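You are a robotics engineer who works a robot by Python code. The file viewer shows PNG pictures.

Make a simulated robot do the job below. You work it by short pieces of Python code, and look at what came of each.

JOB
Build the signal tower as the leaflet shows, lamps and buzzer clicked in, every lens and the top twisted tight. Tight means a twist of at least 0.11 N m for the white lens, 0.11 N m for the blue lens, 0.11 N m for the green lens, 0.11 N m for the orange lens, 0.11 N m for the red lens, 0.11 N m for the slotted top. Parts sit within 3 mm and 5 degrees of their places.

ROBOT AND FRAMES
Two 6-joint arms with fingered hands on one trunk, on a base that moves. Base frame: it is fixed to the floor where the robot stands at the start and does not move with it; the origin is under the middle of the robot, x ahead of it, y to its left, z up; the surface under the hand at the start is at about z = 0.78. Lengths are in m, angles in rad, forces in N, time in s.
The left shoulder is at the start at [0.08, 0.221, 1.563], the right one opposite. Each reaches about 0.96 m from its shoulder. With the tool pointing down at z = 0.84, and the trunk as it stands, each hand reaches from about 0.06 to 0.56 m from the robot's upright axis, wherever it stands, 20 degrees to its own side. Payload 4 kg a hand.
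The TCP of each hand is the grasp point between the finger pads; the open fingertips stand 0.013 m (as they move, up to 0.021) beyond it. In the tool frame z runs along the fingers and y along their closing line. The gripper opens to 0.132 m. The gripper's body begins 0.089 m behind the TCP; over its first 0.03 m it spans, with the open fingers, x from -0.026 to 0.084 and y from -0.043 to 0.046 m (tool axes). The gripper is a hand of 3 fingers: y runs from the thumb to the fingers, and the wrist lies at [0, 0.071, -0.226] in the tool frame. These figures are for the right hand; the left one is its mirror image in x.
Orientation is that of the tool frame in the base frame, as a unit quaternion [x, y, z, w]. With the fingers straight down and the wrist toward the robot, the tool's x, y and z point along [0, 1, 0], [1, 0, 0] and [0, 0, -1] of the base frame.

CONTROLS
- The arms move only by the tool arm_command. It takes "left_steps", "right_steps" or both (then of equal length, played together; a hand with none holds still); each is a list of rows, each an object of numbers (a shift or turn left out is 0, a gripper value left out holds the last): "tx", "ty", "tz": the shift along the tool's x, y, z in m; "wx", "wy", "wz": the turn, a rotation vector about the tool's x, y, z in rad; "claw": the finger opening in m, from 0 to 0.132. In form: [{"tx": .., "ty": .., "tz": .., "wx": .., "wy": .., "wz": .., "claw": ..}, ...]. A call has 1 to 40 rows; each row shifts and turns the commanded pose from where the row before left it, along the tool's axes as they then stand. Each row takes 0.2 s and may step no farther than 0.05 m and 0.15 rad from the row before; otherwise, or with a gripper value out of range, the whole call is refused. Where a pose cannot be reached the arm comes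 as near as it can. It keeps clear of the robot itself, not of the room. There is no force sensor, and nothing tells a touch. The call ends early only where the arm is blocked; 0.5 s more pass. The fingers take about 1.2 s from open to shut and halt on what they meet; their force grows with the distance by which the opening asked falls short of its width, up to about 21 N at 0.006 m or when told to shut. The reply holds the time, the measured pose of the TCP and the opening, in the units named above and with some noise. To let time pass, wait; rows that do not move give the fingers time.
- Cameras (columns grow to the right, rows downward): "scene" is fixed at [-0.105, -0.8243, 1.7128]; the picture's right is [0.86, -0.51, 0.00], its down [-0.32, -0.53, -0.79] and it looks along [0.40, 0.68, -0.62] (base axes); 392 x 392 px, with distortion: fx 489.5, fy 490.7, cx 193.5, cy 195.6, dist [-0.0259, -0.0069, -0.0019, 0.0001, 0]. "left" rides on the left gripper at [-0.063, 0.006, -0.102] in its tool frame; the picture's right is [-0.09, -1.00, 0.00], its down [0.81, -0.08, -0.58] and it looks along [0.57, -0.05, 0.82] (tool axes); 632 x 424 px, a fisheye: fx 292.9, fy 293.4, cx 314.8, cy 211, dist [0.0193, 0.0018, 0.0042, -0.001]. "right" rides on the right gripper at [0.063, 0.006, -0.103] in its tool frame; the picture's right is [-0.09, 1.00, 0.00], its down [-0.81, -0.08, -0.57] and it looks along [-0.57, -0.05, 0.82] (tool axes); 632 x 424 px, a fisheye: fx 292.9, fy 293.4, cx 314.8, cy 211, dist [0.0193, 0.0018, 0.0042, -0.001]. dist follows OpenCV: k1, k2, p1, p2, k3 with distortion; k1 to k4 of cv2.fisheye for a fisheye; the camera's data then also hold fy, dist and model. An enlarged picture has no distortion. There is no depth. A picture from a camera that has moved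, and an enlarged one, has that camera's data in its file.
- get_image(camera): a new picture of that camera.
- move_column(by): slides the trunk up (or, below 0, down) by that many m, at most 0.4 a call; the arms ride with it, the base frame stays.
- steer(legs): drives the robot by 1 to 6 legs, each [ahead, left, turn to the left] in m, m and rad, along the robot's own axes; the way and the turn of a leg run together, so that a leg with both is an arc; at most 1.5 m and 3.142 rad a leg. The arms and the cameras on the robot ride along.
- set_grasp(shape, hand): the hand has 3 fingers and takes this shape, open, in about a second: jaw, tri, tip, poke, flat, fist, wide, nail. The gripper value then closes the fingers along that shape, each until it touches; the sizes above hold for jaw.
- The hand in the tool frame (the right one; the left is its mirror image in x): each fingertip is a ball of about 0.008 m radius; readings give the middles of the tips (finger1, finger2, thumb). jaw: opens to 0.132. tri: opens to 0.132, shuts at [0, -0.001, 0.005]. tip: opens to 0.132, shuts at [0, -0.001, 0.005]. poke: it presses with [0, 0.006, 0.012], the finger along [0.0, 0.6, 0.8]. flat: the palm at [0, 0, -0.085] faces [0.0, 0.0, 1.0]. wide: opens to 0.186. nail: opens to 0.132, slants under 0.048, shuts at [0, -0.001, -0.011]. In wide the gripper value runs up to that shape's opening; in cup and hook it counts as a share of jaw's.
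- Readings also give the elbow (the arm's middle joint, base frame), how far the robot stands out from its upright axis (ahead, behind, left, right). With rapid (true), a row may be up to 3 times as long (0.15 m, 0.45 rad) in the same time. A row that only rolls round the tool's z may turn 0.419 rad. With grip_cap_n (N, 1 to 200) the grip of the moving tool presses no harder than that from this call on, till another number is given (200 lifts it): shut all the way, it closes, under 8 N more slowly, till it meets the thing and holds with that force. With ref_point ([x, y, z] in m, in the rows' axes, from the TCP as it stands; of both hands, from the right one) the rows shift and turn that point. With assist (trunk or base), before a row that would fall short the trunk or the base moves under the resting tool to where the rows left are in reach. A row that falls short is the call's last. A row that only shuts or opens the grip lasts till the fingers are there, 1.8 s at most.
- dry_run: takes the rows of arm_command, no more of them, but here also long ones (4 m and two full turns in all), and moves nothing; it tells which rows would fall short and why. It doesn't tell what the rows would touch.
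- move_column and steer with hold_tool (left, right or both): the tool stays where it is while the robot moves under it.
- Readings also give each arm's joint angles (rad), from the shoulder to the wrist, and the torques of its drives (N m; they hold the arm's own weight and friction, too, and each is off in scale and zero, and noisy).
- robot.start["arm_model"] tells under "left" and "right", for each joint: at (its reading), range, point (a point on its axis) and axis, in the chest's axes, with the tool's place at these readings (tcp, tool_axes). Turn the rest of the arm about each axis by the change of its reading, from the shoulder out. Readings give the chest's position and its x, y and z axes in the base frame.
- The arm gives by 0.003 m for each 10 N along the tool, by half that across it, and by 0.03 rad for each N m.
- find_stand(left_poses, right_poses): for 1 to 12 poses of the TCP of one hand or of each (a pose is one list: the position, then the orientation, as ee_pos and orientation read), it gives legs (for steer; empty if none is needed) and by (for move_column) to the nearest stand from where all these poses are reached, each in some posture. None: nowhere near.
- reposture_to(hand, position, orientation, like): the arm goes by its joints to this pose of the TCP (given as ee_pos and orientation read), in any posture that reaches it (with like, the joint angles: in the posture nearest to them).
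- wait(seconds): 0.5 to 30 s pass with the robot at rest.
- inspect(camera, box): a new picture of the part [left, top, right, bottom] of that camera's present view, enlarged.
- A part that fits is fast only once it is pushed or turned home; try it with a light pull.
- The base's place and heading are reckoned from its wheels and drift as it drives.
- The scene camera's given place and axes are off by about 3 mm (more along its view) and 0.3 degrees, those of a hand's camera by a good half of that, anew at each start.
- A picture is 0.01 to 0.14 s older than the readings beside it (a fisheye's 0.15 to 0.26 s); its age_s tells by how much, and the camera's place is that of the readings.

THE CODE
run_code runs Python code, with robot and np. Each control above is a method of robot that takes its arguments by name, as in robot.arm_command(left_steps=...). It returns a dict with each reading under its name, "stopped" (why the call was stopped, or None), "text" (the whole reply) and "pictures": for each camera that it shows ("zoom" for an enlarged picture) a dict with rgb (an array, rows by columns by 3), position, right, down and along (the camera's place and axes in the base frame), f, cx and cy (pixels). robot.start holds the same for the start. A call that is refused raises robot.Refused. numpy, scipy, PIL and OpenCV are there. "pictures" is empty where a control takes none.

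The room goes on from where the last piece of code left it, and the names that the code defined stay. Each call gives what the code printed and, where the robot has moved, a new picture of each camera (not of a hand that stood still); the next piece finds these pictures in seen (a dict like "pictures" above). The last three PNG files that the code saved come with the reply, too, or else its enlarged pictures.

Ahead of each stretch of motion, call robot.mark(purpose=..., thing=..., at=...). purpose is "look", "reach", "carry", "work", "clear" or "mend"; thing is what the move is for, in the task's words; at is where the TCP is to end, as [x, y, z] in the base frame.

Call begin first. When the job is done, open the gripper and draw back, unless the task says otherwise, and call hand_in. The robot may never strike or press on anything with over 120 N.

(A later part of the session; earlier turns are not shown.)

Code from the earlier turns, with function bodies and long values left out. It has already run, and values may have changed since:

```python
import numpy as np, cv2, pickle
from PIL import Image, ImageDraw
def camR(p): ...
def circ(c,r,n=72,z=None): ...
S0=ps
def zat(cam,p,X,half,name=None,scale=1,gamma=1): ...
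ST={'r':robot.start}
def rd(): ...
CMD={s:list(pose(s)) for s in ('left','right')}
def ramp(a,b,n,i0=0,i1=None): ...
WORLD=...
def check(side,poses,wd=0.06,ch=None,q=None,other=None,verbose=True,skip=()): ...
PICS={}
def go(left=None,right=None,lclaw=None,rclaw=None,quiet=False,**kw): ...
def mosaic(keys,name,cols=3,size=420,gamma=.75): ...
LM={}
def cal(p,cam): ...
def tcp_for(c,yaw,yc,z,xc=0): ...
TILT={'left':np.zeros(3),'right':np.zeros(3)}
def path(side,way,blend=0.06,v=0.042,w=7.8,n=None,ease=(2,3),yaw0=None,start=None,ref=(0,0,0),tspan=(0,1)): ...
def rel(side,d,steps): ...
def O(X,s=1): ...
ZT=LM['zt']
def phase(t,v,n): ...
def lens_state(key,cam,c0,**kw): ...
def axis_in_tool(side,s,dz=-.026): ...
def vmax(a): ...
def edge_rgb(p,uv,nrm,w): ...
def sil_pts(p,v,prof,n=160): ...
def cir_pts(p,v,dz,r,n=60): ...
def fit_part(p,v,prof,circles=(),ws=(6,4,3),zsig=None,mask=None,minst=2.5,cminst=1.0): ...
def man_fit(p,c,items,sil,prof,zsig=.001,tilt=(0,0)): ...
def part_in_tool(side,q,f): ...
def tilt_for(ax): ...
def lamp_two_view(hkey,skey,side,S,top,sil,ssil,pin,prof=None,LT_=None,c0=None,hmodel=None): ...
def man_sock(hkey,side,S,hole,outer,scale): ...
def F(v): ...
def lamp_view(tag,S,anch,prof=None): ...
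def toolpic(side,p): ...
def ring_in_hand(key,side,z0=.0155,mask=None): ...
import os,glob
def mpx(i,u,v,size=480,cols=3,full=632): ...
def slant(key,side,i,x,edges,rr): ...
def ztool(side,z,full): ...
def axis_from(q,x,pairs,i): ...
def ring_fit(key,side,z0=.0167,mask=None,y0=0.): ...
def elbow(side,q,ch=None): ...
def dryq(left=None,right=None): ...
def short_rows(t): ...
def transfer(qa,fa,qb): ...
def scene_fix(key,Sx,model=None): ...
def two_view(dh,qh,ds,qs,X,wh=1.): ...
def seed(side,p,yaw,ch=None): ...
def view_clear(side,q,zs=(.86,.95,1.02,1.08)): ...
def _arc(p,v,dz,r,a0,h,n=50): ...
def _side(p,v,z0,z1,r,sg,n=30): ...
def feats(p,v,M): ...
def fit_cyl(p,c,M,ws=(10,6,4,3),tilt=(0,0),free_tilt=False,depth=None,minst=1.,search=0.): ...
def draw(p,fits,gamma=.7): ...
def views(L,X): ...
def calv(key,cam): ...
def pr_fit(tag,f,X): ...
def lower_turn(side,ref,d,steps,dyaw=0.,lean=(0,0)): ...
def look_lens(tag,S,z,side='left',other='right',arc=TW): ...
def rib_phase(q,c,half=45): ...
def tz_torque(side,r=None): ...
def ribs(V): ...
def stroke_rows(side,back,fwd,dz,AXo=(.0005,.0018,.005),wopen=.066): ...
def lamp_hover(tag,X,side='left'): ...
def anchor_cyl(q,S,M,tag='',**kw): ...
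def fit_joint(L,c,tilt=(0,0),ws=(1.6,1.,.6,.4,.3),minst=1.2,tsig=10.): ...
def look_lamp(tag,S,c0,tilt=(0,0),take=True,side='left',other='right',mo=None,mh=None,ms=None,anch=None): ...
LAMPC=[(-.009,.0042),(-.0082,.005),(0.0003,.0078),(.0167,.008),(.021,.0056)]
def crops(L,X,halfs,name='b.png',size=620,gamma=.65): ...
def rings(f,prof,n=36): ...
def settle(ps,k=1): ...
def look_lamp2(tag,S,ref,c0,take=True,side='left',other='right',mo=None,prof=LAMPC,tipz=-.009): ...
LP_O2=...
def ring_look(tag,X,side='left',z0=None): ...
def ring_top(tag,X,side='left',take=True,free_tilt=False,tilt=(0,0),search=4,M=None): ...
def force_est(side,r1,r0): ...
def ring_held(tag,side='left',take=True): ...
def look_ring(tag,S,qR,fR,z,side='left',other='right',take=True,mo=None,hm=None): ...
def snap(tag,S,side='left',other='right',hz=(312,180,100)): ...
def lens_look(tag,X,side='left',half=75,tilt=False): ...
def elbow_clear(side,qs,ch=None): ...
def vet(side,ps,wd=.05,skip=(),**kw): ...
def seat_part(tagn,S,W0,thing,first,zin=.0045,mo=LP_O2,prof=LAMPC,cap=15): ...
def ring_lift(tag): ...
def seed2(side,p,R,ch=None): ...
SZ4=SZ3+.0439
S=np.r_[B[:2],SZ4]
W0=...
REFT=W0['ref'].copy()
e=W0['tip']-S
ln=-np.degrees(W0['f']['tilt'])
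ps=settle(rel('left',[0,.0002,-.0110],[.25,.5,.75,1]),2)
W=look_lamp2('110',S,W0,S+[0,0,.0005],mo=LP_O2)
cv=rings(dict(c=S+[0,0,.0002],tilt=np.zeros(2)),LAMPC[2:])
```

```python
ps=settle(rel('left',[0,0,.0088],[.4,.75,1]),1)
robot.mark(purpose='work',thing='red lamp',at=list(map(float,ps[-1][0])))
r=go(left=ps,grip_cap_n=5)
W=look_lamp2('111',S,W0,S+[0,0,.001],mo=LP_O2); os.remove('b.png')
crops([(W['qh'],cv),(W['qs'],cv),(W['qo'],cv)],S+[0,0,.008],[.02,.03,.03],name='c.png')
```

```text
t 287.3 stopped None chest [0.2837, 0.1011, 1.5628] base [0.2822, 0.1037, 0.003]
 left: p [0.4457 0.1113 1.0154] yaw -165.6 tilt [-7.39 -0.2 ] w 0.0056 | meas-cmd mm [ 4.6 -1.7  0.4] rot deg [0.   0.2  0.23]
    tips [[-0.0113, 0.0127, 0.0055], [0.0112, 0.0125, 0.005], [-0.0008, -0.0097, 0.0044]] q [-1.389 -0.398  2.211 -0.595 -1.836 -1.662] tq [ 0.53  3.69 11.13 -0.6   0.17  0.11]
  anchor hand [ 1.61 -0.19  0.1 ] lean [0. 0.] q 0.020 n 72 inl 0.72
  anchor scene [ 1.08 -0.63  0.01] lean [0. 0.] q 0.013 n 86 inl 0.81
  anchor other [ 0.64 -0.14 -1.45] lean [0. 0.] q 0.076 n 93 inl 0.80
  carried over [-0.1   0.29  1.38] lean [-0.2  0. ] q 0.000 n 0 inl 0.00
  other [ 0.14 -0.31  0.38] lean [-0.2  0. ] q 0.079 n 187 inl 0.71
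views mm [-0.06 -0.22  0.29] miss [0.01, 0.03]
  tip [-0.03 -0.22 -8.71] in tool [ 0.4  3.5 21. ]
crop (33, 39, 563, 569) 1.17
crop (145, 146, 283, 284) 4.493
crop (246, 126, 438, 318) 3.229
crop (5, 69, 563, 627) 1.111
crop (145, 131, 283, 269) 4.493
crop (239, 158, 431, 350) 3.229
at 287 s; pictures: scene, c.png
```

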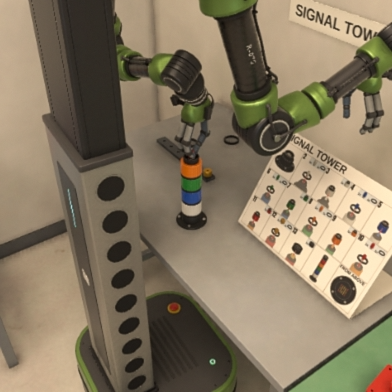

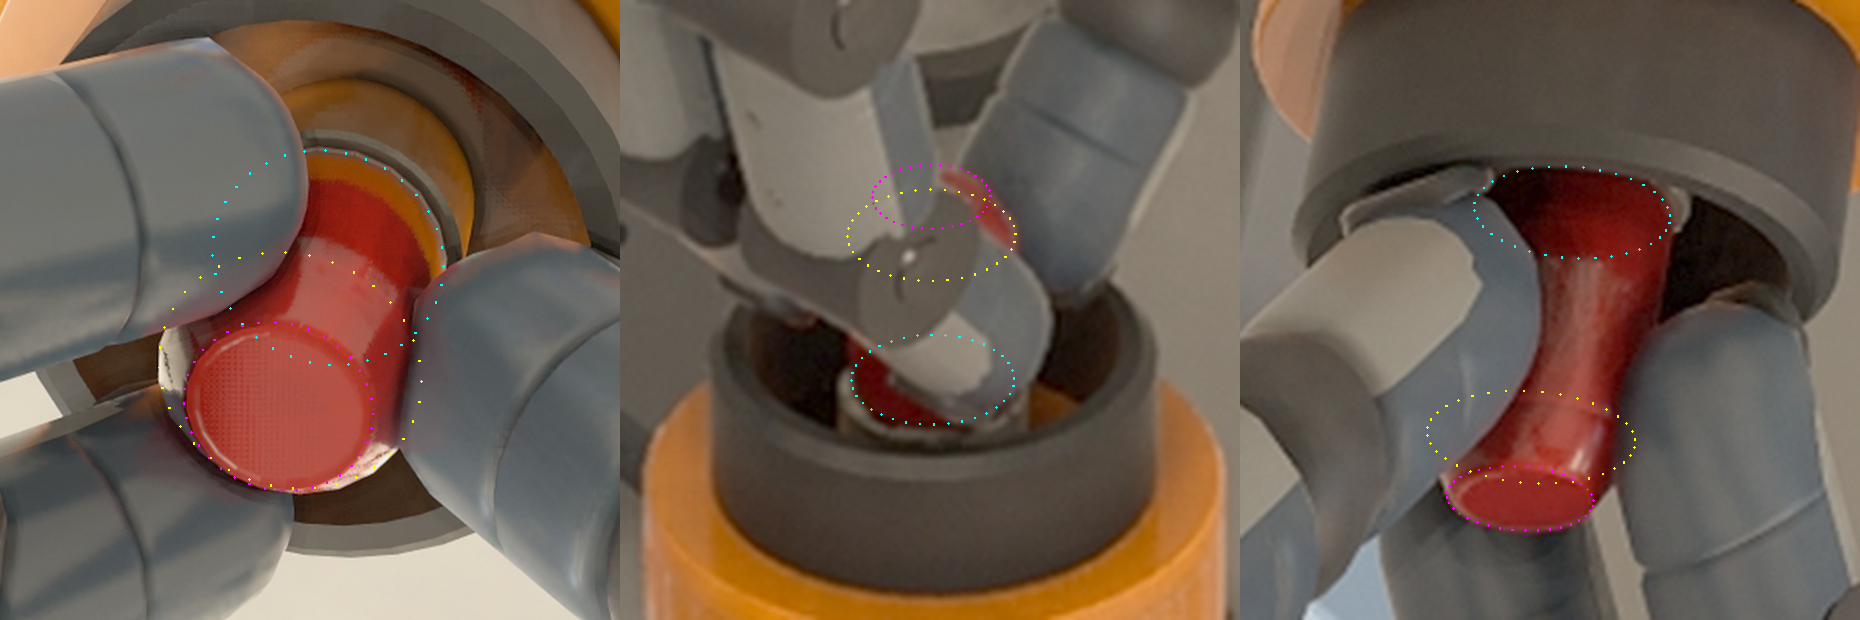

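```python
WORLD['tower'][2]=SZ4+.021
P,R=CMD['left']; TILT['left']=np.radians([-2.4,0,0]); RX=np.r_[O(LM['r1'])[:2],ZT]; A=RX+[-.002,.002,0]; YR=-110
ps=[(P+[0,0,.002],R),(P+[0,0,.008],R)]
ps=ps+settle(path('left',[(P[0]+.002,P[1]+.002,SZ4+.021+.036,-168),(.54,.22,SZ4+.021+.015,-155),(.63,.42,.88,-120),tcp_for(A,YR,.001,ZT+.039)],blend=[.012,.07,.04],ease=(1,4),start=ps[-1],tspan=(.15,1)))
n=len(ps); ok=vet('left',ps,wd=.066); check('left',[(ps[-1][0]-[0,0,.024],ps[-1][1])],wd=.066,q=seed('left',ps[-1][0],YR)[0])
print([np.round((p-S)*1000).tolist() for p,R in ps[:8]])
if ok:
    robot.mark(purpose='reach',thing='ring',at=list(map(float,ps[-1][0])))
    r=go(left=ps,lclaw=[.016]*2+[.024]*2+ramp(.024,.066,n-4,0,5))
    q,f,a,ax=ring_top('112',RX,search=6)
```

```text
left: n=18 ikerr 0.0000 margin 0.128 (5, 2) maxdq 0.20 qend [ 0.35 -0.19  1.44 -0.64 -0.91 -1.95] {'bar2': (0.047, 'finger', 14), 'bar3': (0.026, 'finger', 17), 'bar4': (0.03, 'finger', 17), 'bar5': (0.055, 'finger', 16), 'tower': (0.002, 'finger', 0)}
   elbow (0.03, 11) dry True 
left: n=1 ikerr 0.0000 margin 0.994 (2, 0) maxdq 0.11 qend [ 0.35 -0.16  1.34 -0.67 -0.85 -1.89] {'bar2': (0.045, 'finger', 0), 'bar3': (0.019, 'finger', 0), 'bar4': (0.024, 'finger', 0), 'bar5': (0.052, 'finger', 0)}
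[[3.0, 2.0, 22.0], [3.0, 2.0, 28.0], [5.0, 4.0, 48.0], [30.0, 31.0, 52.0], [58.0, 61.0, 46.0], [84.0, 92.0, 37.0], [106.0, 123.0, 23.0], [122.0, 155.0, 2.0]]
t 291.1 stopped None chest [0.2839, 0.1014, 1.5629] base [0.2822, 0.1037, 0.003]
 left: p [0.6481 0.4719 0.8202] yaw -110.2 tilt [-1.1  -2.25] w 0.066 | meas-cmd mm [ 2.5 -0.1  2.6] rot deg [ 0.    0.27 -0.17]
    tips [[-0.0119, 0.0417, 0.005], [0.0118, 0.0409, 0.0057], [-0.0003, -0.0419, 0.0043]] q [ 0.339 -0.199  1.463 -0.639 -0.918 -1.948] tq [ 0.52  6.34  8.38 -0.54  0.21  0.11]
  ring [ 1.38  0.24 -2.37] lean [0. 0.] q 0.013 n 170 inl 0.97
  in tool [ 0.89 -0.48 42.74] [-0.2  2.3]
at 291 s; pictures: scene, left, a.png
```

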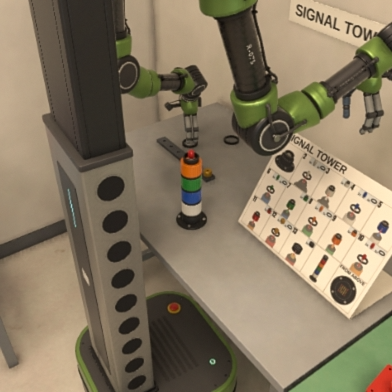

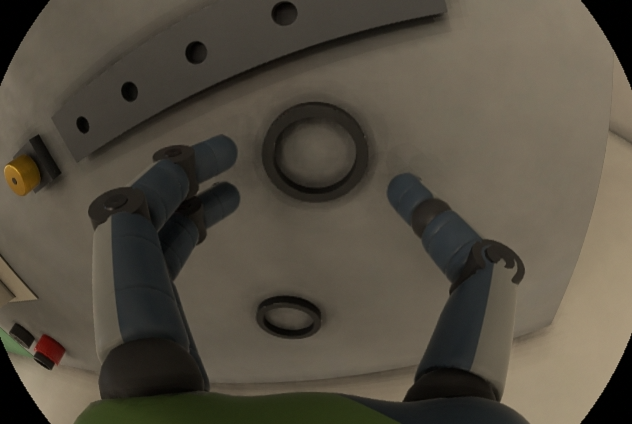

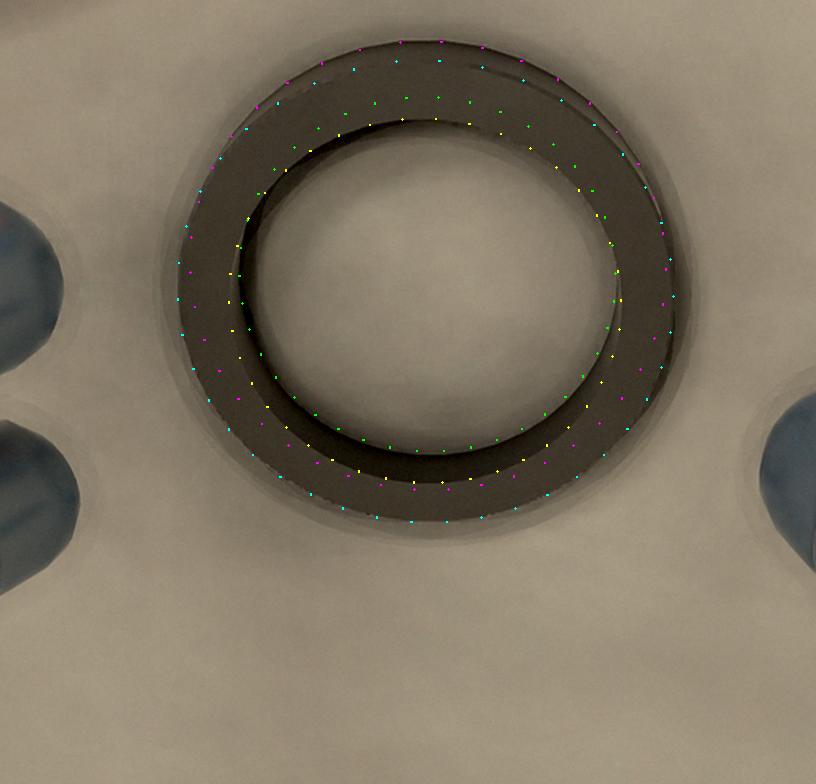

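```python
import os
RX=f['c'].copy(); a2=a.copy(); a2[2]=.0424
d=CMD['left'][1]@(a2-[0,.0008,.0162]); ps=settle(rel('left',d,[(.45,.45,.2),(.9,.9,.5),(1,1,.76),(1,1,.93),(1,1,1)]))
r0=rd()
robot.mark(purpose='reach',thing='ring',at=list(map(float,ps[-1][0])))
r=go(left=ps); force_est('left',r,r0)
q,f,a,ax=ring_top('113',RX)
```

```text
t 292.5 stopped None chest [0.2839, 0.1008, 1.5638] base [0.2822, 0.1037, 0.003]
 left: p [0.6503 0.4729 0.7947] yaw -109.9 tilt [-0.88 -1.71] w 0.0657 | meas-cmd mm [3.8 1.1 3.4] rot deg [0.55 0.06 0.07]
    tips [[-0.0119, 0.0417, 0.005], [0.0118, 0.0409, 0.0057], [0.0002, -0.0406, 0.0042]] q [ 0.333 -0.164  1.349 -0.689 -0.857 -1.874] tq [ 0.52  3.99  6.1  -0.06  0.11  0.14]
dtau [ 0.   -2.35 -2.28  0.48 -0.1   0.03] per 1 N up [-0.    -0.321 -0.343  0.046 -0.019 -0.   ]
  ring [-0.73 -0.34  2.79] lean [0. 0.] q 0.038 n 183 inl 1.04
  in tool [-0.63  2.85 16.93] [-0.1  1.8]
at 293 s; pictures: scene, left, a.png
```

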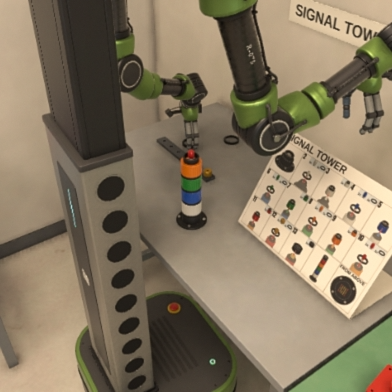

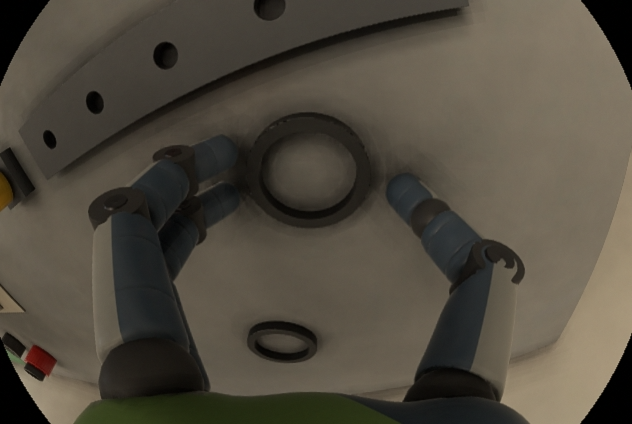

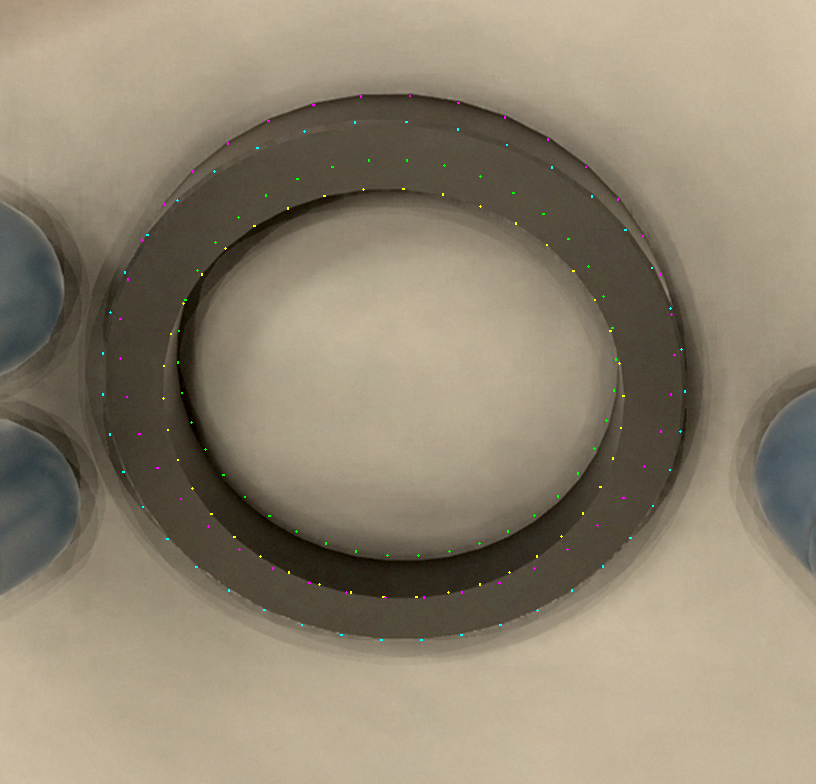

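```python
qR,fR,a,ax=ring_lift('114')
```

```text
t 296.3 stopped None chest [0.2855, 0.1027, 1.5641] base [0.2822, 0.1037, 0.003]
 left: p [0.6494 0.4714 0.8123] yaw -110.2 tilt [-0.95 -2.04] w 0.0369 | meas-cmd mm [ 2.9 -0.4  3. ] rot deg [ 0.21  0.12 -0.17]
    tips [[-0.0122, 0.0199, 0.0039], [0.0119, 0.0193, 0.0055], [0.0001, -0.0329, 0.0043]] q [ 0.335 -0.187  1.426 -0.654 -0.901 -1.927] tq [ 0.43  5.24  8.87 -0.39 -0.03 -0.03]
dy 52.5
   [-3.95 -4.3  19.19] [-0.3 16.4] q 0.053 inl 0.62
   [-2.23 -6.05 21.43] [-0.9  7.7] q 0.061 inl 0.84
   [-1.57 -7.15 22.61] [-2.5  2.1] q 0.044 inl 0.91
at 296 s; pictures: scene, left, a.png
```

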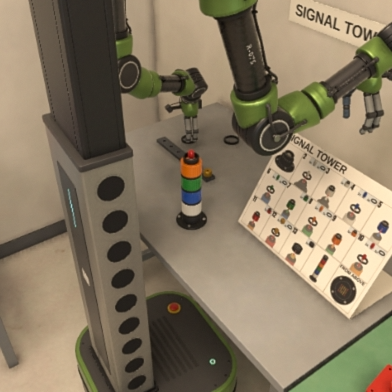

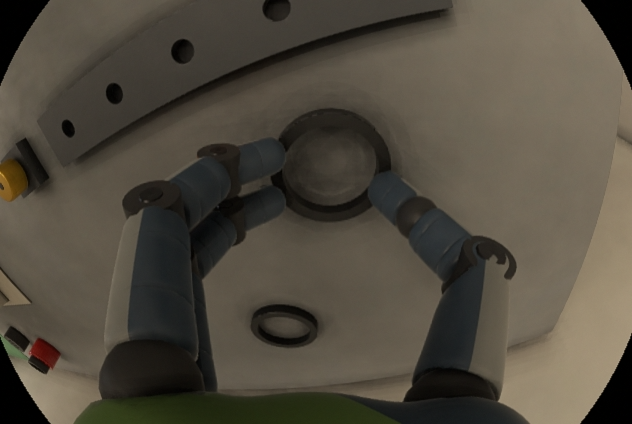

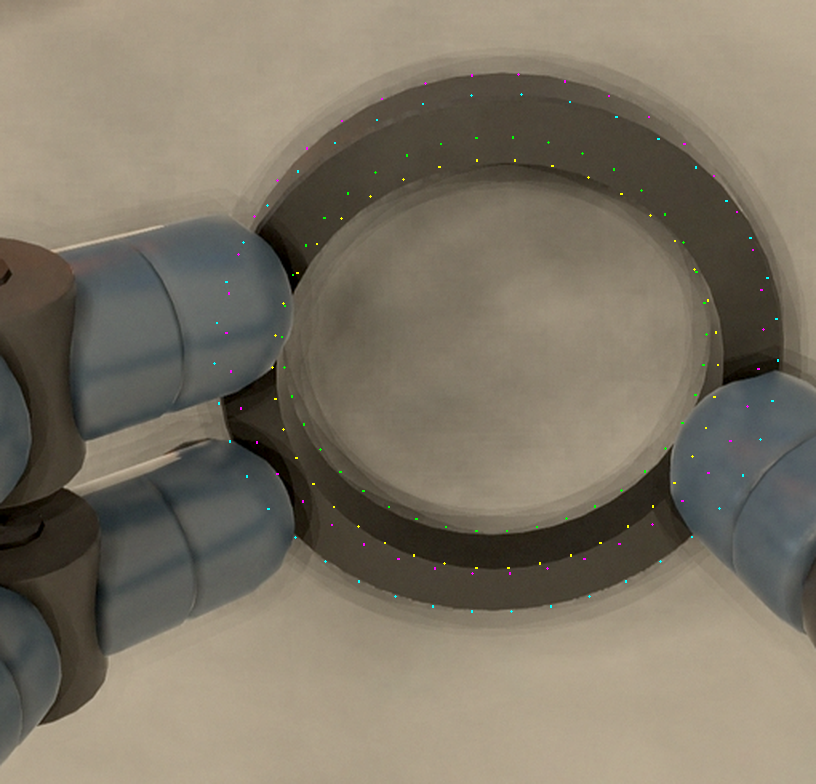

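```python
rr=robot.get_image(camera='left'); print(rr['text'][:600])
qR,fR,a,ax=ring_held('115')
PICS['s115']=zat('scene',S0,np.array([.649,.471,.79]),24); mosaic(['s115'],'b.png',cols=1,size=700)
```

```text
taken
   [-4.35 -3.78 18.01] [ 2.  17.5] q 0.067 inl 0.58
   [-2.33 -6.22 21.53] [-1.9  6.5] q 0.084 inl 0.82
   [-1.78 -7.21 22.25] [-2.1  1.4] q 0.043 inl 0.90
at 296 s; pictures: a.png, b.png
```

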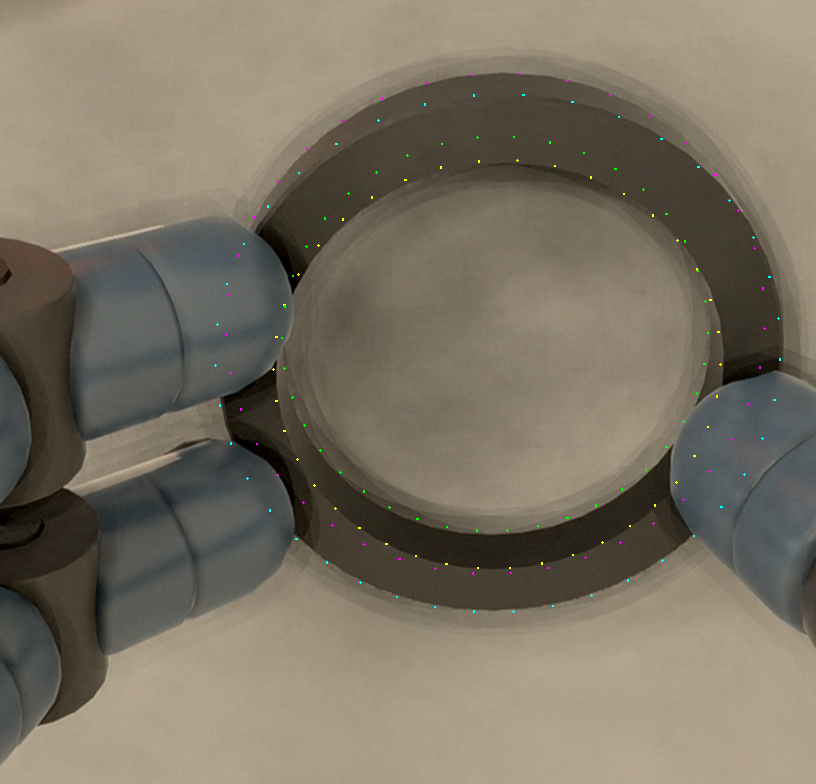

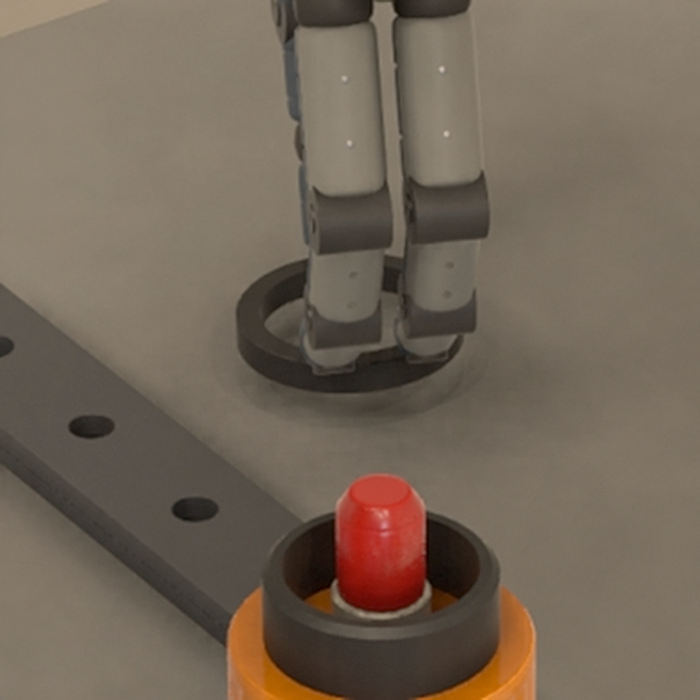

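```python
r=robot.wait(seconds=1.5); ST['r']=r
T=np.array(r['left_fingertips'])*1000; print('dy',T[:2,1].mean()-T[2,1],T)
qR,fR,a,ax=ring_held('116')
M=[('a',.0074,.0279,180,55),('a',.0003,.0279,0,55),('a',.0077,.0221,0,60),('a',.0005,.0221,180,55),('a',.0077,.0221,180,45)]
for t in ('114','115','116'):
    q=cal(PICS['h'+t],'left'); qt=toolpic('left',q); R7=camR(q)@camR(qt).T
    c0=q['position']+R7@(np.array([-.0016,-.0072,.0226])-qt['position'])
    ff=fit_cyl(q,c0,M,ws=(6,4,3,2,2),depth=.01,minst=.5,free_tilt=True,tilt=(R7@[-.03,.02,-1])[:2]); aa,axx=part_in_tool('left',q,ff); print(t,(aa*1000).round(2),np.degrees(axx[:2]).round(1),ff['q'],ff['inl'])
A=PICS['h114']['rgb'].astype(float); Bq=PICS['h116']['rgb'].astype(float)
Image.fromarray(np.clip(128+4*(A-Bq),0,255).astype(np.uint8)).save('b.png')
```

```text
dy 52.5 [[-12.2  19.9   3.9]
 [ 11.9  19.3   5.5]
 [  0.1 -32.9   4.3]]
   [-3.02 -4.97 19.73] [ 1.8 12. ] q 0.069 inl 0.70
   [-2.06 -6.01 21.89] [-1.8  8.1] q 0.072 inl 0.84
   [-1.32 -6.95 22.76] [-1.6  3.6] q 0.051 inl 0.88
114 [-2.23 -7.28 21.38] [-0.8  0.2] 0.04416447404203921 1.076
115 [-2.22 -7.28 21.39] [-0.9  0.2] 0.04347676648982586 1.072
116 [-2.2  -7.29 21.41] [-0.9  0.3] 0.06347817677909715 1.056
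at 298 s; pictures: scene, a.png, b.png
```

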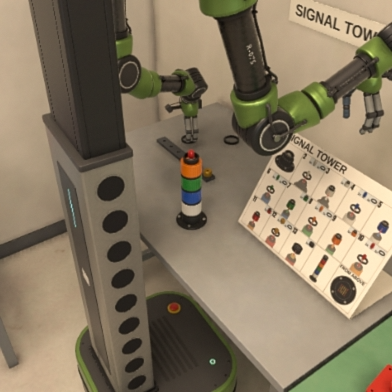

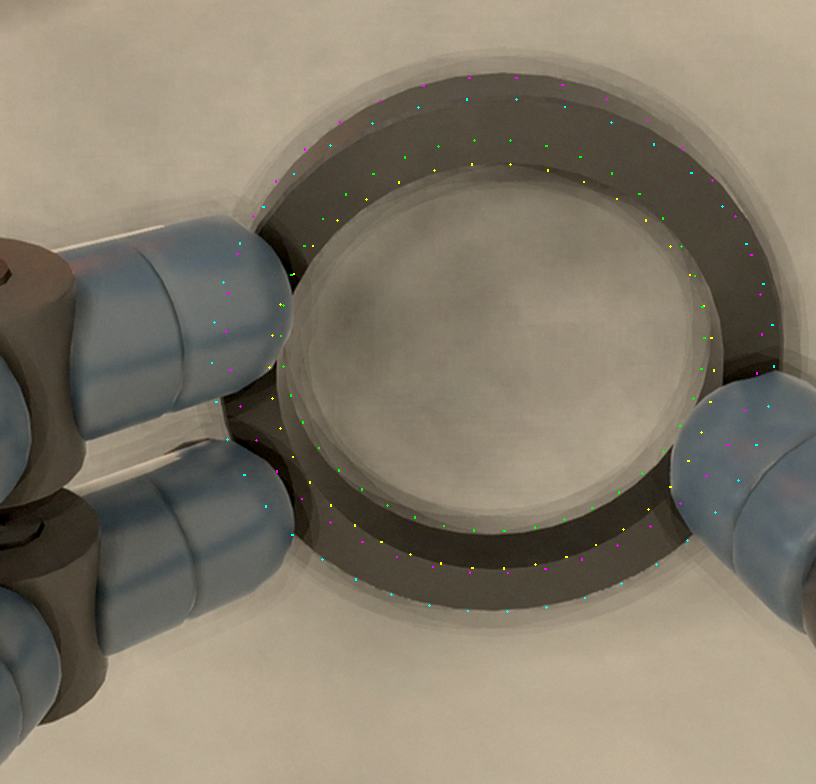

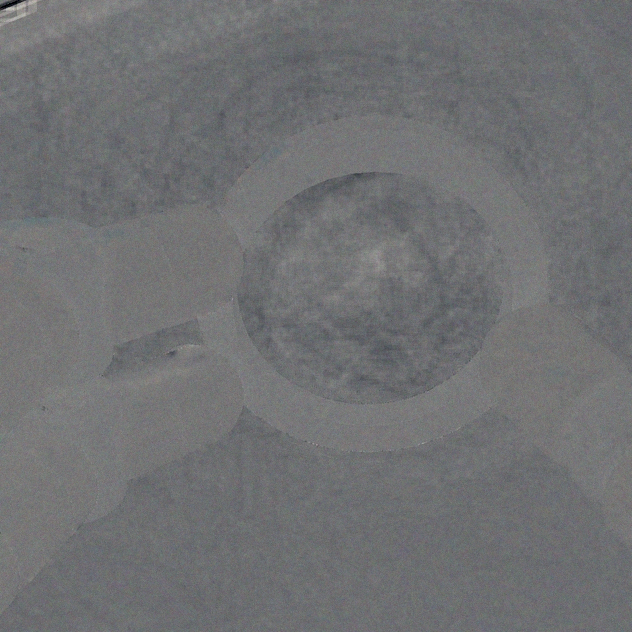

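```python
q=cal(PICS['h116'],'left'); qR=q; fR=ff; a,ax=part_in_tool('left',q,ff)
REFR=a.copy(); TILT['left']=tilt_for(ax)+np.radians([-.3,0,0]); print(np.degrees(TILT['left']))
A=S+np.array([-.002,.0015,-.001]); P,R=CMD['left']; c=P+R@REFR
way=[(c[0]-.008,c[1]-.02,c[2]+.06,-114),(.535,.205,S[2]+.040,-158),(A[0],A[1],A[2]+.038,-168),(A[0],A[1],A[2]+.0095,-168)]
ps=settle(path('left',way,blend=[.05,.06,.014],v=.030,ease=(3,6),ref=REFR))
print(vet('left',ps,wd=.04,skip=('tower',)))
for p_,R_ in ps: 
    c=p_+R_@REFR; print(((c-S)*1000).round(0),end=' ')
```

```text
[-0.6147 -0.9195  0.    ]
left: n=24 ikerr 0.0000 margin 0.056 (5, 19) maxdq 0.15 qend [-1.56 -0.4   2.22 -0.71 -1.9  -1.58] {'bar3': (0.031, 'finger', 0), 'bar4': (0.028, 'finger', 0), 'bar5': (0.05, 'finger', 0)}
   elbow (0.026, 5) dry True 
True
[ 208.  366. -203.] [ 206.  362. -189.] [ 202.  352. -167.] [ 196.  336. -143.] [ 187.  315. -123.] [ 178.  293. -107.] [169. 270. -90.] [160. 247. -73.] [150. 225. -57.] [141. 202. -40.] [132. 180. -23.] [123. 157.  -6.] [113. 134.  10.] [102. 112.  25.] [86. 89. 34.] [67. 67. 39.] [46. 46. 38.] [26. 28. 38.] [10. 12. 37.] [-1.  2. 31.] [-2.  2. 18.] [-2.  2. 11.] [-2.  2.  8.] [-2.  2.  8.]
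at 298 s; pictures: scene
```

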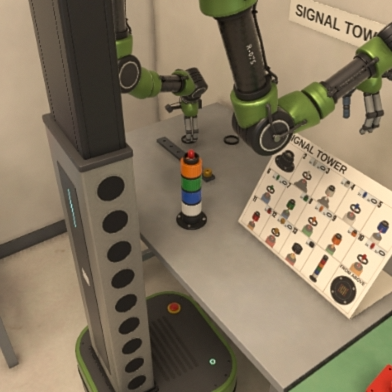

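```python
robot.mark(purpose='carry',thing='ring',at=list(map(float,ps[-1][0])))
r=go(left=ps,grip_cap_n=4.5); T=np.array(r['left_fingertips'])*1000; print('dy',T[:2,1].mean()-T[2,1])
V=look_ring('117',S,qR,fR,.0095)
```

```text
t 302.7 stopped None chest [0.2847, 0.1017, 1.5629] base [0.2822, 0.1037, 0.003]
 left: p [0.4337 0.1072 1.0269] yaw -167.7 tilt [-0.68  0.99] w 0.0369 | meas-cmd mm [ 4.2 -1.   1.7] rot deg [ 0.22 -0.12  0.34]
    tips [[-0.0122, 0.0199, 0.0039], [0.0119, 0.0193, 0.0055], [0.0001, -0.0329, 0.0043]] q [-1.557 -0.387  2.218 -0.719 -1.913 -1.595] tq [ 0.8   1.1   9.13 -0.51  0.08  0.09]
dy 52.5
  anchor hand [ 1.18  1.25 -0.31] lean [0. 0.] q 0.085 n 150 inl 0.97
  anchor scene [ 1.13 -0.75 -0.1 ] lean [0. 0.] q 0.122 n 160 inl 0.71
  anchor other [ 0.64 -0.23 -1.56] lean [0. 0.] q 0.078 n 160 inl 0.77
  carried over [ 1.42 -1.01 10.  ] lean [ 0.1 -0.2] q 0.000 n 0 inl 0.00
  other [-0.3   1.24 11.55] lean [ 0.1 -0.2] q 0.094 n 104 inl 0.44
  scene [-0.14  0.77 10.41] lean [ 0.1 -0.2] q 0.236 n 149 inl 0.39
views mm [ 0.68  0.32 11.91] miss [0.38, 0.59, 1.58]
crop (121, 25, 603, 507) 1.286
crop (110, 79, 318, 287) 2.981
crop (186, 138, 482, 434) 2.095
at 303 s; pictures: scene, left, b.png
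```

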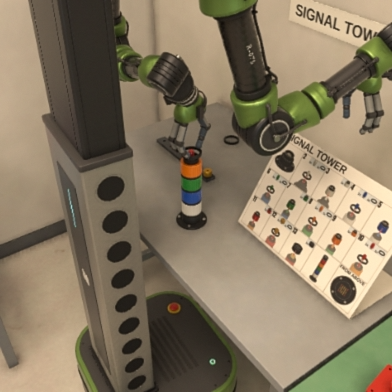

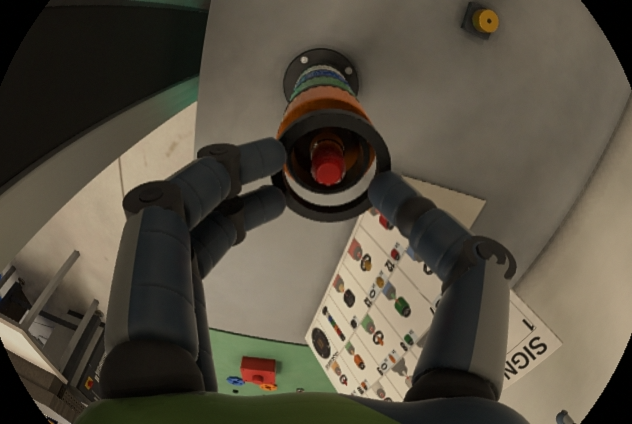

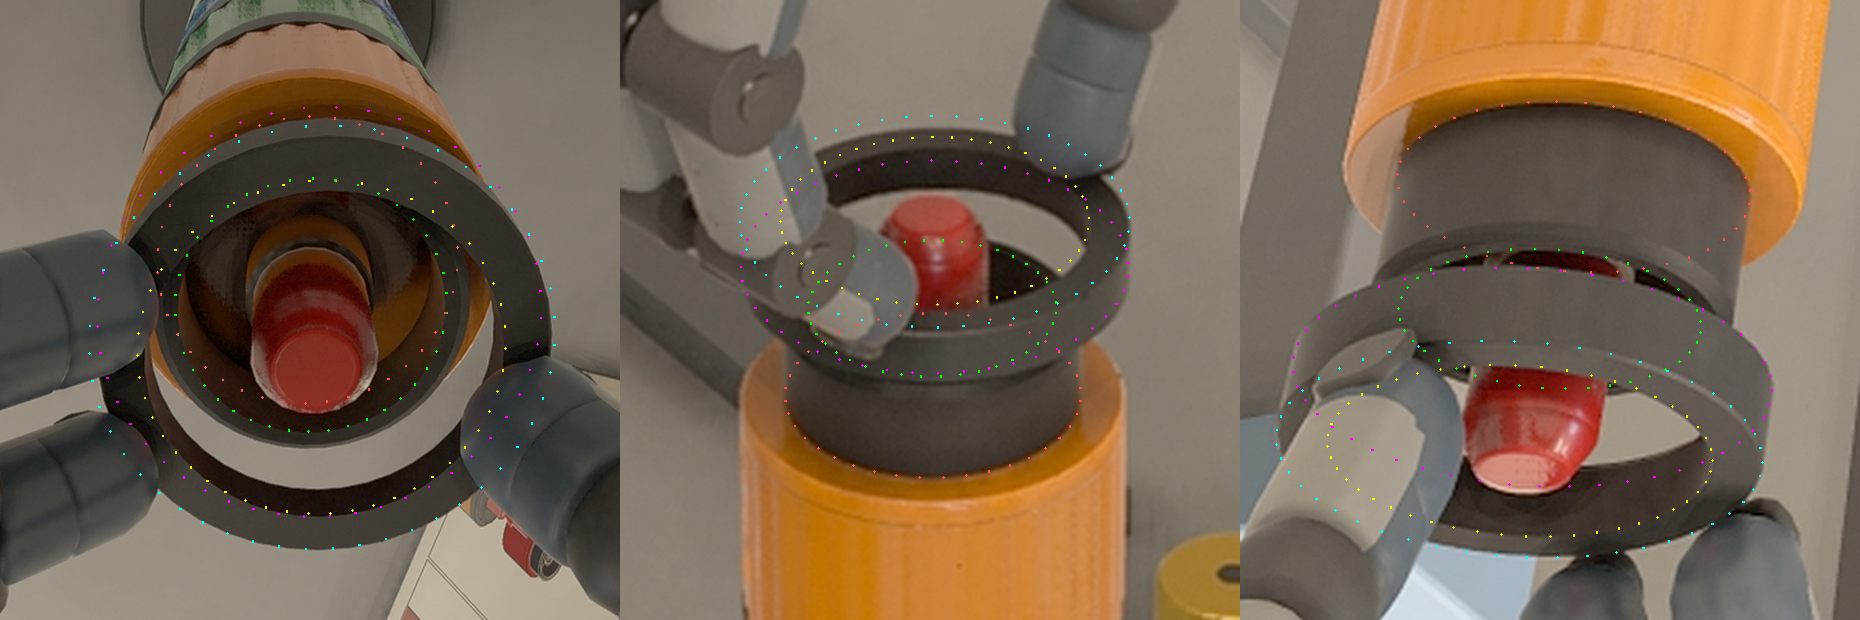

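```python
qh,qs,qo=V['qh'],V['qs'],V['qo']
MH=[('a',.0074,.0279,180,55),('a',.0003,.0279,0,55),('a',.0077,.0221,0,60),('a',.0005,.0221,180,55),('a',.0077,.0221,180,45)]
MS=[('a',.0074,.0279,180,25),('a',.0003,.0279,25,45),('a',.0077,.0221,40,30),('a',.0005,.0221,170,40)]
MO=[('a',.0074,.0279,170,35),('a',.0003,.0279,0,55),('a',.0077,.0221,-35,30),('a',.0005,.0221,-130,30)]
best=None
for tl in [(0,0),(0,.1),(0,.17),(.05,.1),(-.05,.1),(0,-.1)]:
    F=fit_joint([(qh,MH,1),(qs,MS,.6),(qo,MO,1)],S+[.0005,0.0003,.011],tilt=tl,ws=(2.,1.6,1.,.6,.4,.3),minst=.5,tsig=50); pr_fit(str(tl),F[0],S)
    if best is None or F[0]['inl']*F[0]['n']>best[0]['inl']*best[0]['n']: best=F
f=best[0]; cv=rings(f,[(.0077,.0279),(.0077,.0221),(0,.0279),(0,.0221)],48)
crops([(qh,cv),(qs,cv),(qo,cv)],S+[0,0,.008],[.04,.04,.04]); print(part_in_tool('left',qh,f))
```

```text
(0, 0) [ 1.11 -0.82 11.07] lean [ 2.2 -0.3] q 0.078 n 168 inl 0.89
  (0, 0.1) [ 1.14  0.02 11.35] lean [1.3 2.4] q 0.068 n 183 inl 0.91
  (0, 0.17) [ 1.1   0.39 11.57] lean [0.2 4.1] q 0.092 n 162 inl 0.85
  (0.05, 0.1) [ 1.18 -0.12 11.28] lean [1.7 1.7] q 0.064 n 160 inl 0.91
  (-0.05, 0.1) [ 1.06  0.22 11.51] lean [0.6 3.3] q 0.076 n 173 inl 0.88
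  (0, -0.1) [ 1.04 -0.76 11.16] lean [ 2.7 -0.6] q 0.114 n 172 inl 0.86
crop (127, 40, 599, 512) 1.314
crop (122, 84, 306, 268) 3.37
crop (199, 171, 463, 435) 2.348
(array([-0.0033, -0.0072,  0.0201]), array([-0.0559, -0.0247, -0.9981]))
at 303 s; pictures: b.png
```

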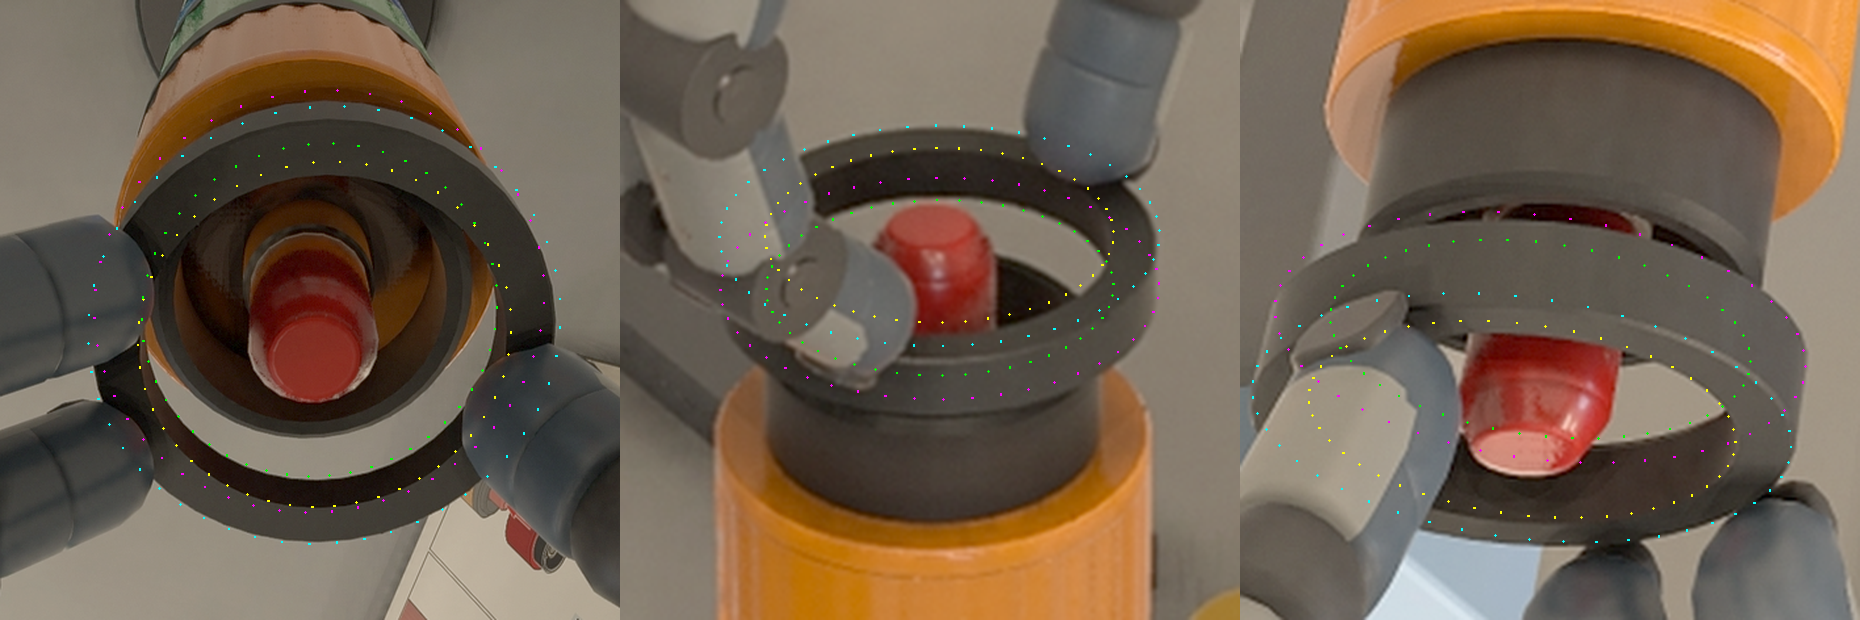

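```python
ft=transfer(qR,fR,qh)
for dz in (0,-.0015,-.003):
    ray_=(ft['c']-qh['position']); ray_/=-ray_[2]
    F=fit_joint([(qh,MH,1),(qs,MS,.6),(qo,MO,1)],ft['c']-ray_*dz,tilt=ft['tilt'],ws=(.8,.6,.4,.3,.3),minst=.5,tsig=50); pr_fit(str(dz),F[0],S); print([x['n'] for x in F], part_in_tool('left',qh,F[0]))
    if dz==-.0015: f=F[0]
cv=rings(f,[(.0077,.0279),(.0077,.0221),(0,.0279),(0,.0221)],48)
crops([(qh,cv),(qs,cv),(qo,cv)],S+[0,0,.008],[.04,.04,.04])
```

```text
0 [ 1.48 -0.98 10.32] lean [-0.1 -0.8] q 0.071 n 206 inl 0.91
[206, 109, 96] (array([-0.0022, -0.0074,  0.0211]), array([-0.0059,  0.0117, -0.9999]))
  -0.0015 [ 1.91 -2.    8.43] lean [0.  1.4] q 0.080 n 198 inl 0.84
[198, 79, 75] (array([-0.0011, -0.0076,  0.023 ]), array([-0.0441,  0.0019, -0.999 ]))
  -0.003 [ 2.21 -2.88  7.31] lean [-0.6  0.4] q 0.096 n 202 inl 0.82
[202, 89, 75] (array([-0.0002, -0.0077,  0.0241]), array([-0.0291,  0.0157, -0.9995]))
crop (127, 40, 599, 512) 1.314
crop (122, 84, 306, 268) 3.37
crop (199, 171, 463, 435) 2.348
at 303 s; pictures: b.png
```

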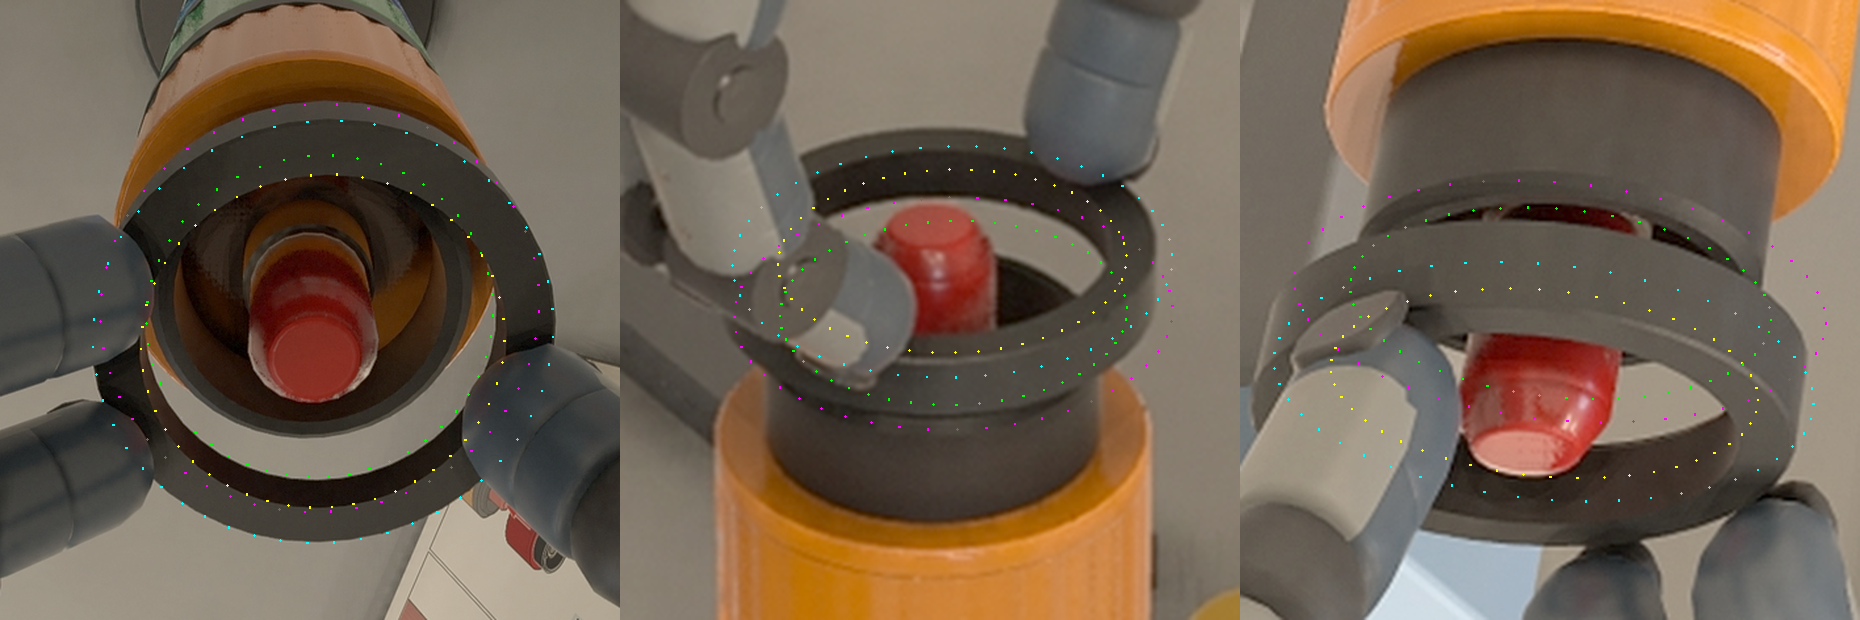

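```python
for k in (.0015,.0022,.003):
    qh2=calv('h117','left'); u=(qh2['position']-S); u/=np.linalg.norm(u); qh2['position']=qh2['position']+u*k
    ah=anchor_cyl(qh2,S,[('a',.004,.0212,180,55),('a',.005,.0179,180,70),('a',.005,.0179,-100,25),('a',.021,.0056,0,180)],'hand',search=3,ws=(8,5,4,3))
    ft=transfer(qR,fR,qh2)
    F=fit_joint([(qh2,MH,1),(qs,MS,.6),(qo,MO,1)],ft['c'],tilt=ft['tilt'],ws=(.8,.6,.4,.3,.3),minst=.5,tsig=50); pr_fit(str(k),F[0],S); print([x['n'] for x in F], part_in_tool('left',qh2,F[0]),((ft['c']-S)*1000).round(2))
    if k==.0022: f=F[0]; qk=qh2
cv=rings(f,[(.0077,.0279),(.0077,.0221),(0,.0279),(0,.0221)],48)+[circ(S+[0,0,.005],.0179,40),circ(S+[0,0,.004],.0212,40),circ(S+[0,0,.021],.0056,24)]
crops([(qk,cv),(qs,cv),(qo,cv)],S+[0,0,.008],[.04,.04,.04])
```

```text
anchor hand [ 1.2   1.09 -0.25] lean [0. 0.] q 0.045 n 178 inl 0.83
  0.0015 [ 1.23 -0.56 10.93] lean [-0.9  1.3] q 0.082 n 207 inl 0.87
[207, 178, 81] (array([-0.0019, -0.0073,  0.0218]), array([-0.0452,  0.017 , -0.9988])) [ 1.18 -0.29 11.31]
  anchor hand [ 1.29  1.02 -0.2 ] lean [0. 0.] q 0.042 n 179 inl 0.84
  0.0022 [ 1.1  -0.11 11.89] lean [ 1. -0.] q 0.076 n 212 inl 0.87
[212, 58, 118] (array([-0.002 , -0.0074,  0.0214]), array([-0.0162, -0.0104, -0.9998])) [ 0.99  0.04 11.91]
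  anchor hand [ 1.38  0.95 -0.16] lean [0. 0.] q 0.041 n 188 inl 0.88
  0.003 [ 1.    0.07 12.22] lean [0.1 0.2] q 0.076 n 229 inl 0.90
[229, 18, 113] (array([-0.0018, -0.0074,  0.0218]), array([-0.0231,  0.0041, -0.9997])) [ 0.78  0.4  12.6 ]
crop (131, 45, 595, 509) 1.336
crop (122, 84, 306, 268) 3.37
crop (199, 171, 463, 435) 2.348
at 303 s; pictures: b.png
```

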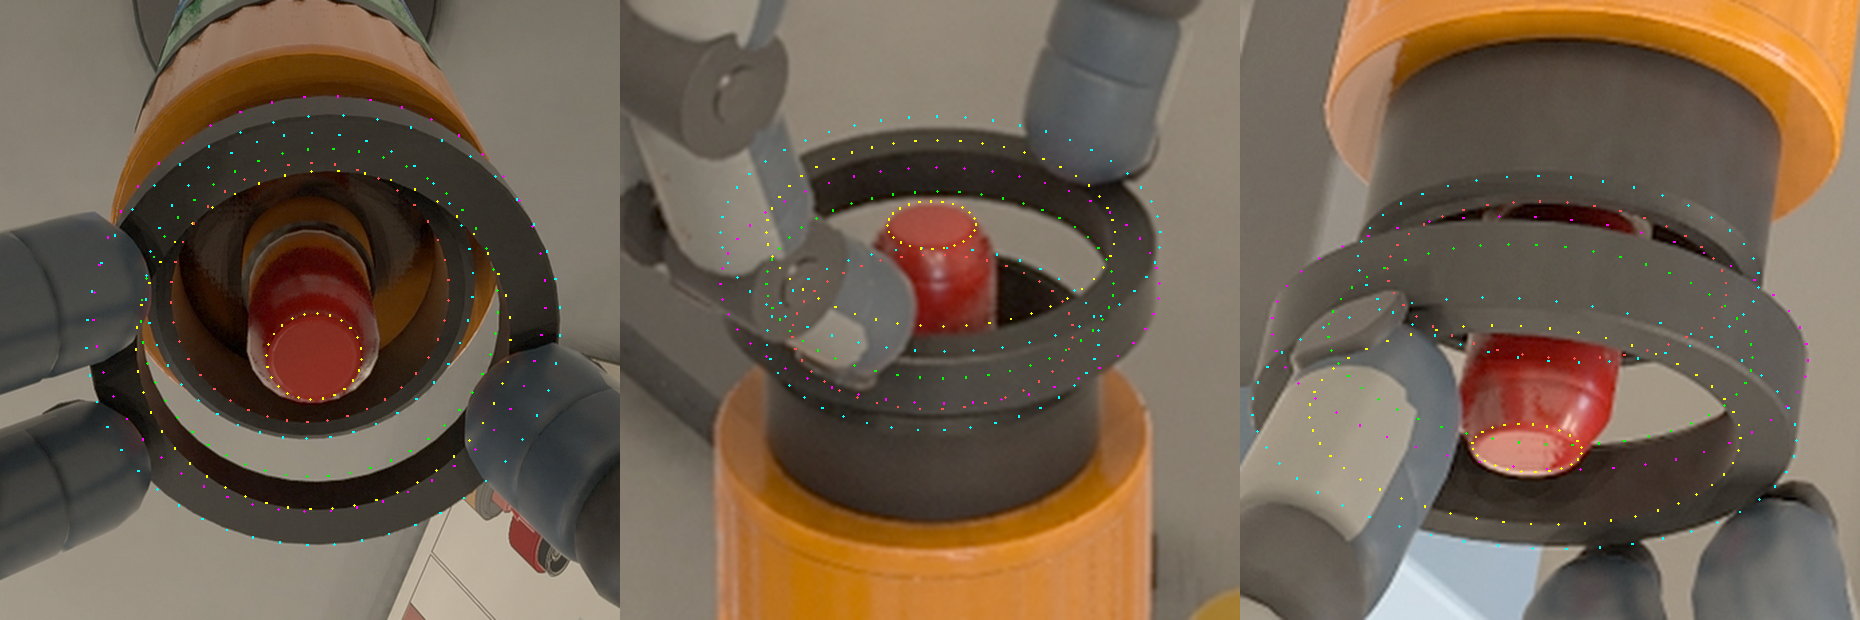

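```python
ps=settle(rel('left',[-.00115,.0004,-.0162],[(.6,.6,.04),(1,1,.14),(1,1,.28),(1,1,.45),(1,1,.65),(1,1,.86),(1,1,1)]))
robot.mark(purpose='carry',thing='ring',at=list(map(float,ps[-1][0])))
r=go(left=ps,grip_cap_n=4.5); T=np.array(r['left_fingertips'])*1000; print('dy',T[:2,1].mean()-T[2,1])
snap('118',S)
```

```text
t 304.5 stopped None chest [0.2847, 0.1016, 1.5629] base [0.2822, 0.1037, 0.003]
 left: p [0.4325 0.1058 1.0107] yaw -167.7 tilt [-0.68  0.99] w 0.0369 | meas-cmd mm [ 4.1 -2.8  1.7] rot deg [ 0.22 -0.12  0.34]
    tips [[-0.0122, 0.0199, 0.0039], [0.0125, 0.0188, 0.005], [0.0001, -0.0329, 0.0043]] q [-1.56  -0.391  2.176 -0.709 -1.88  -1.562] tq [ 1.08  0.73  8.48 -0.63  0.03  0.13]
dy 52.25
at 304 s; pictures: scene, left, a.png
```

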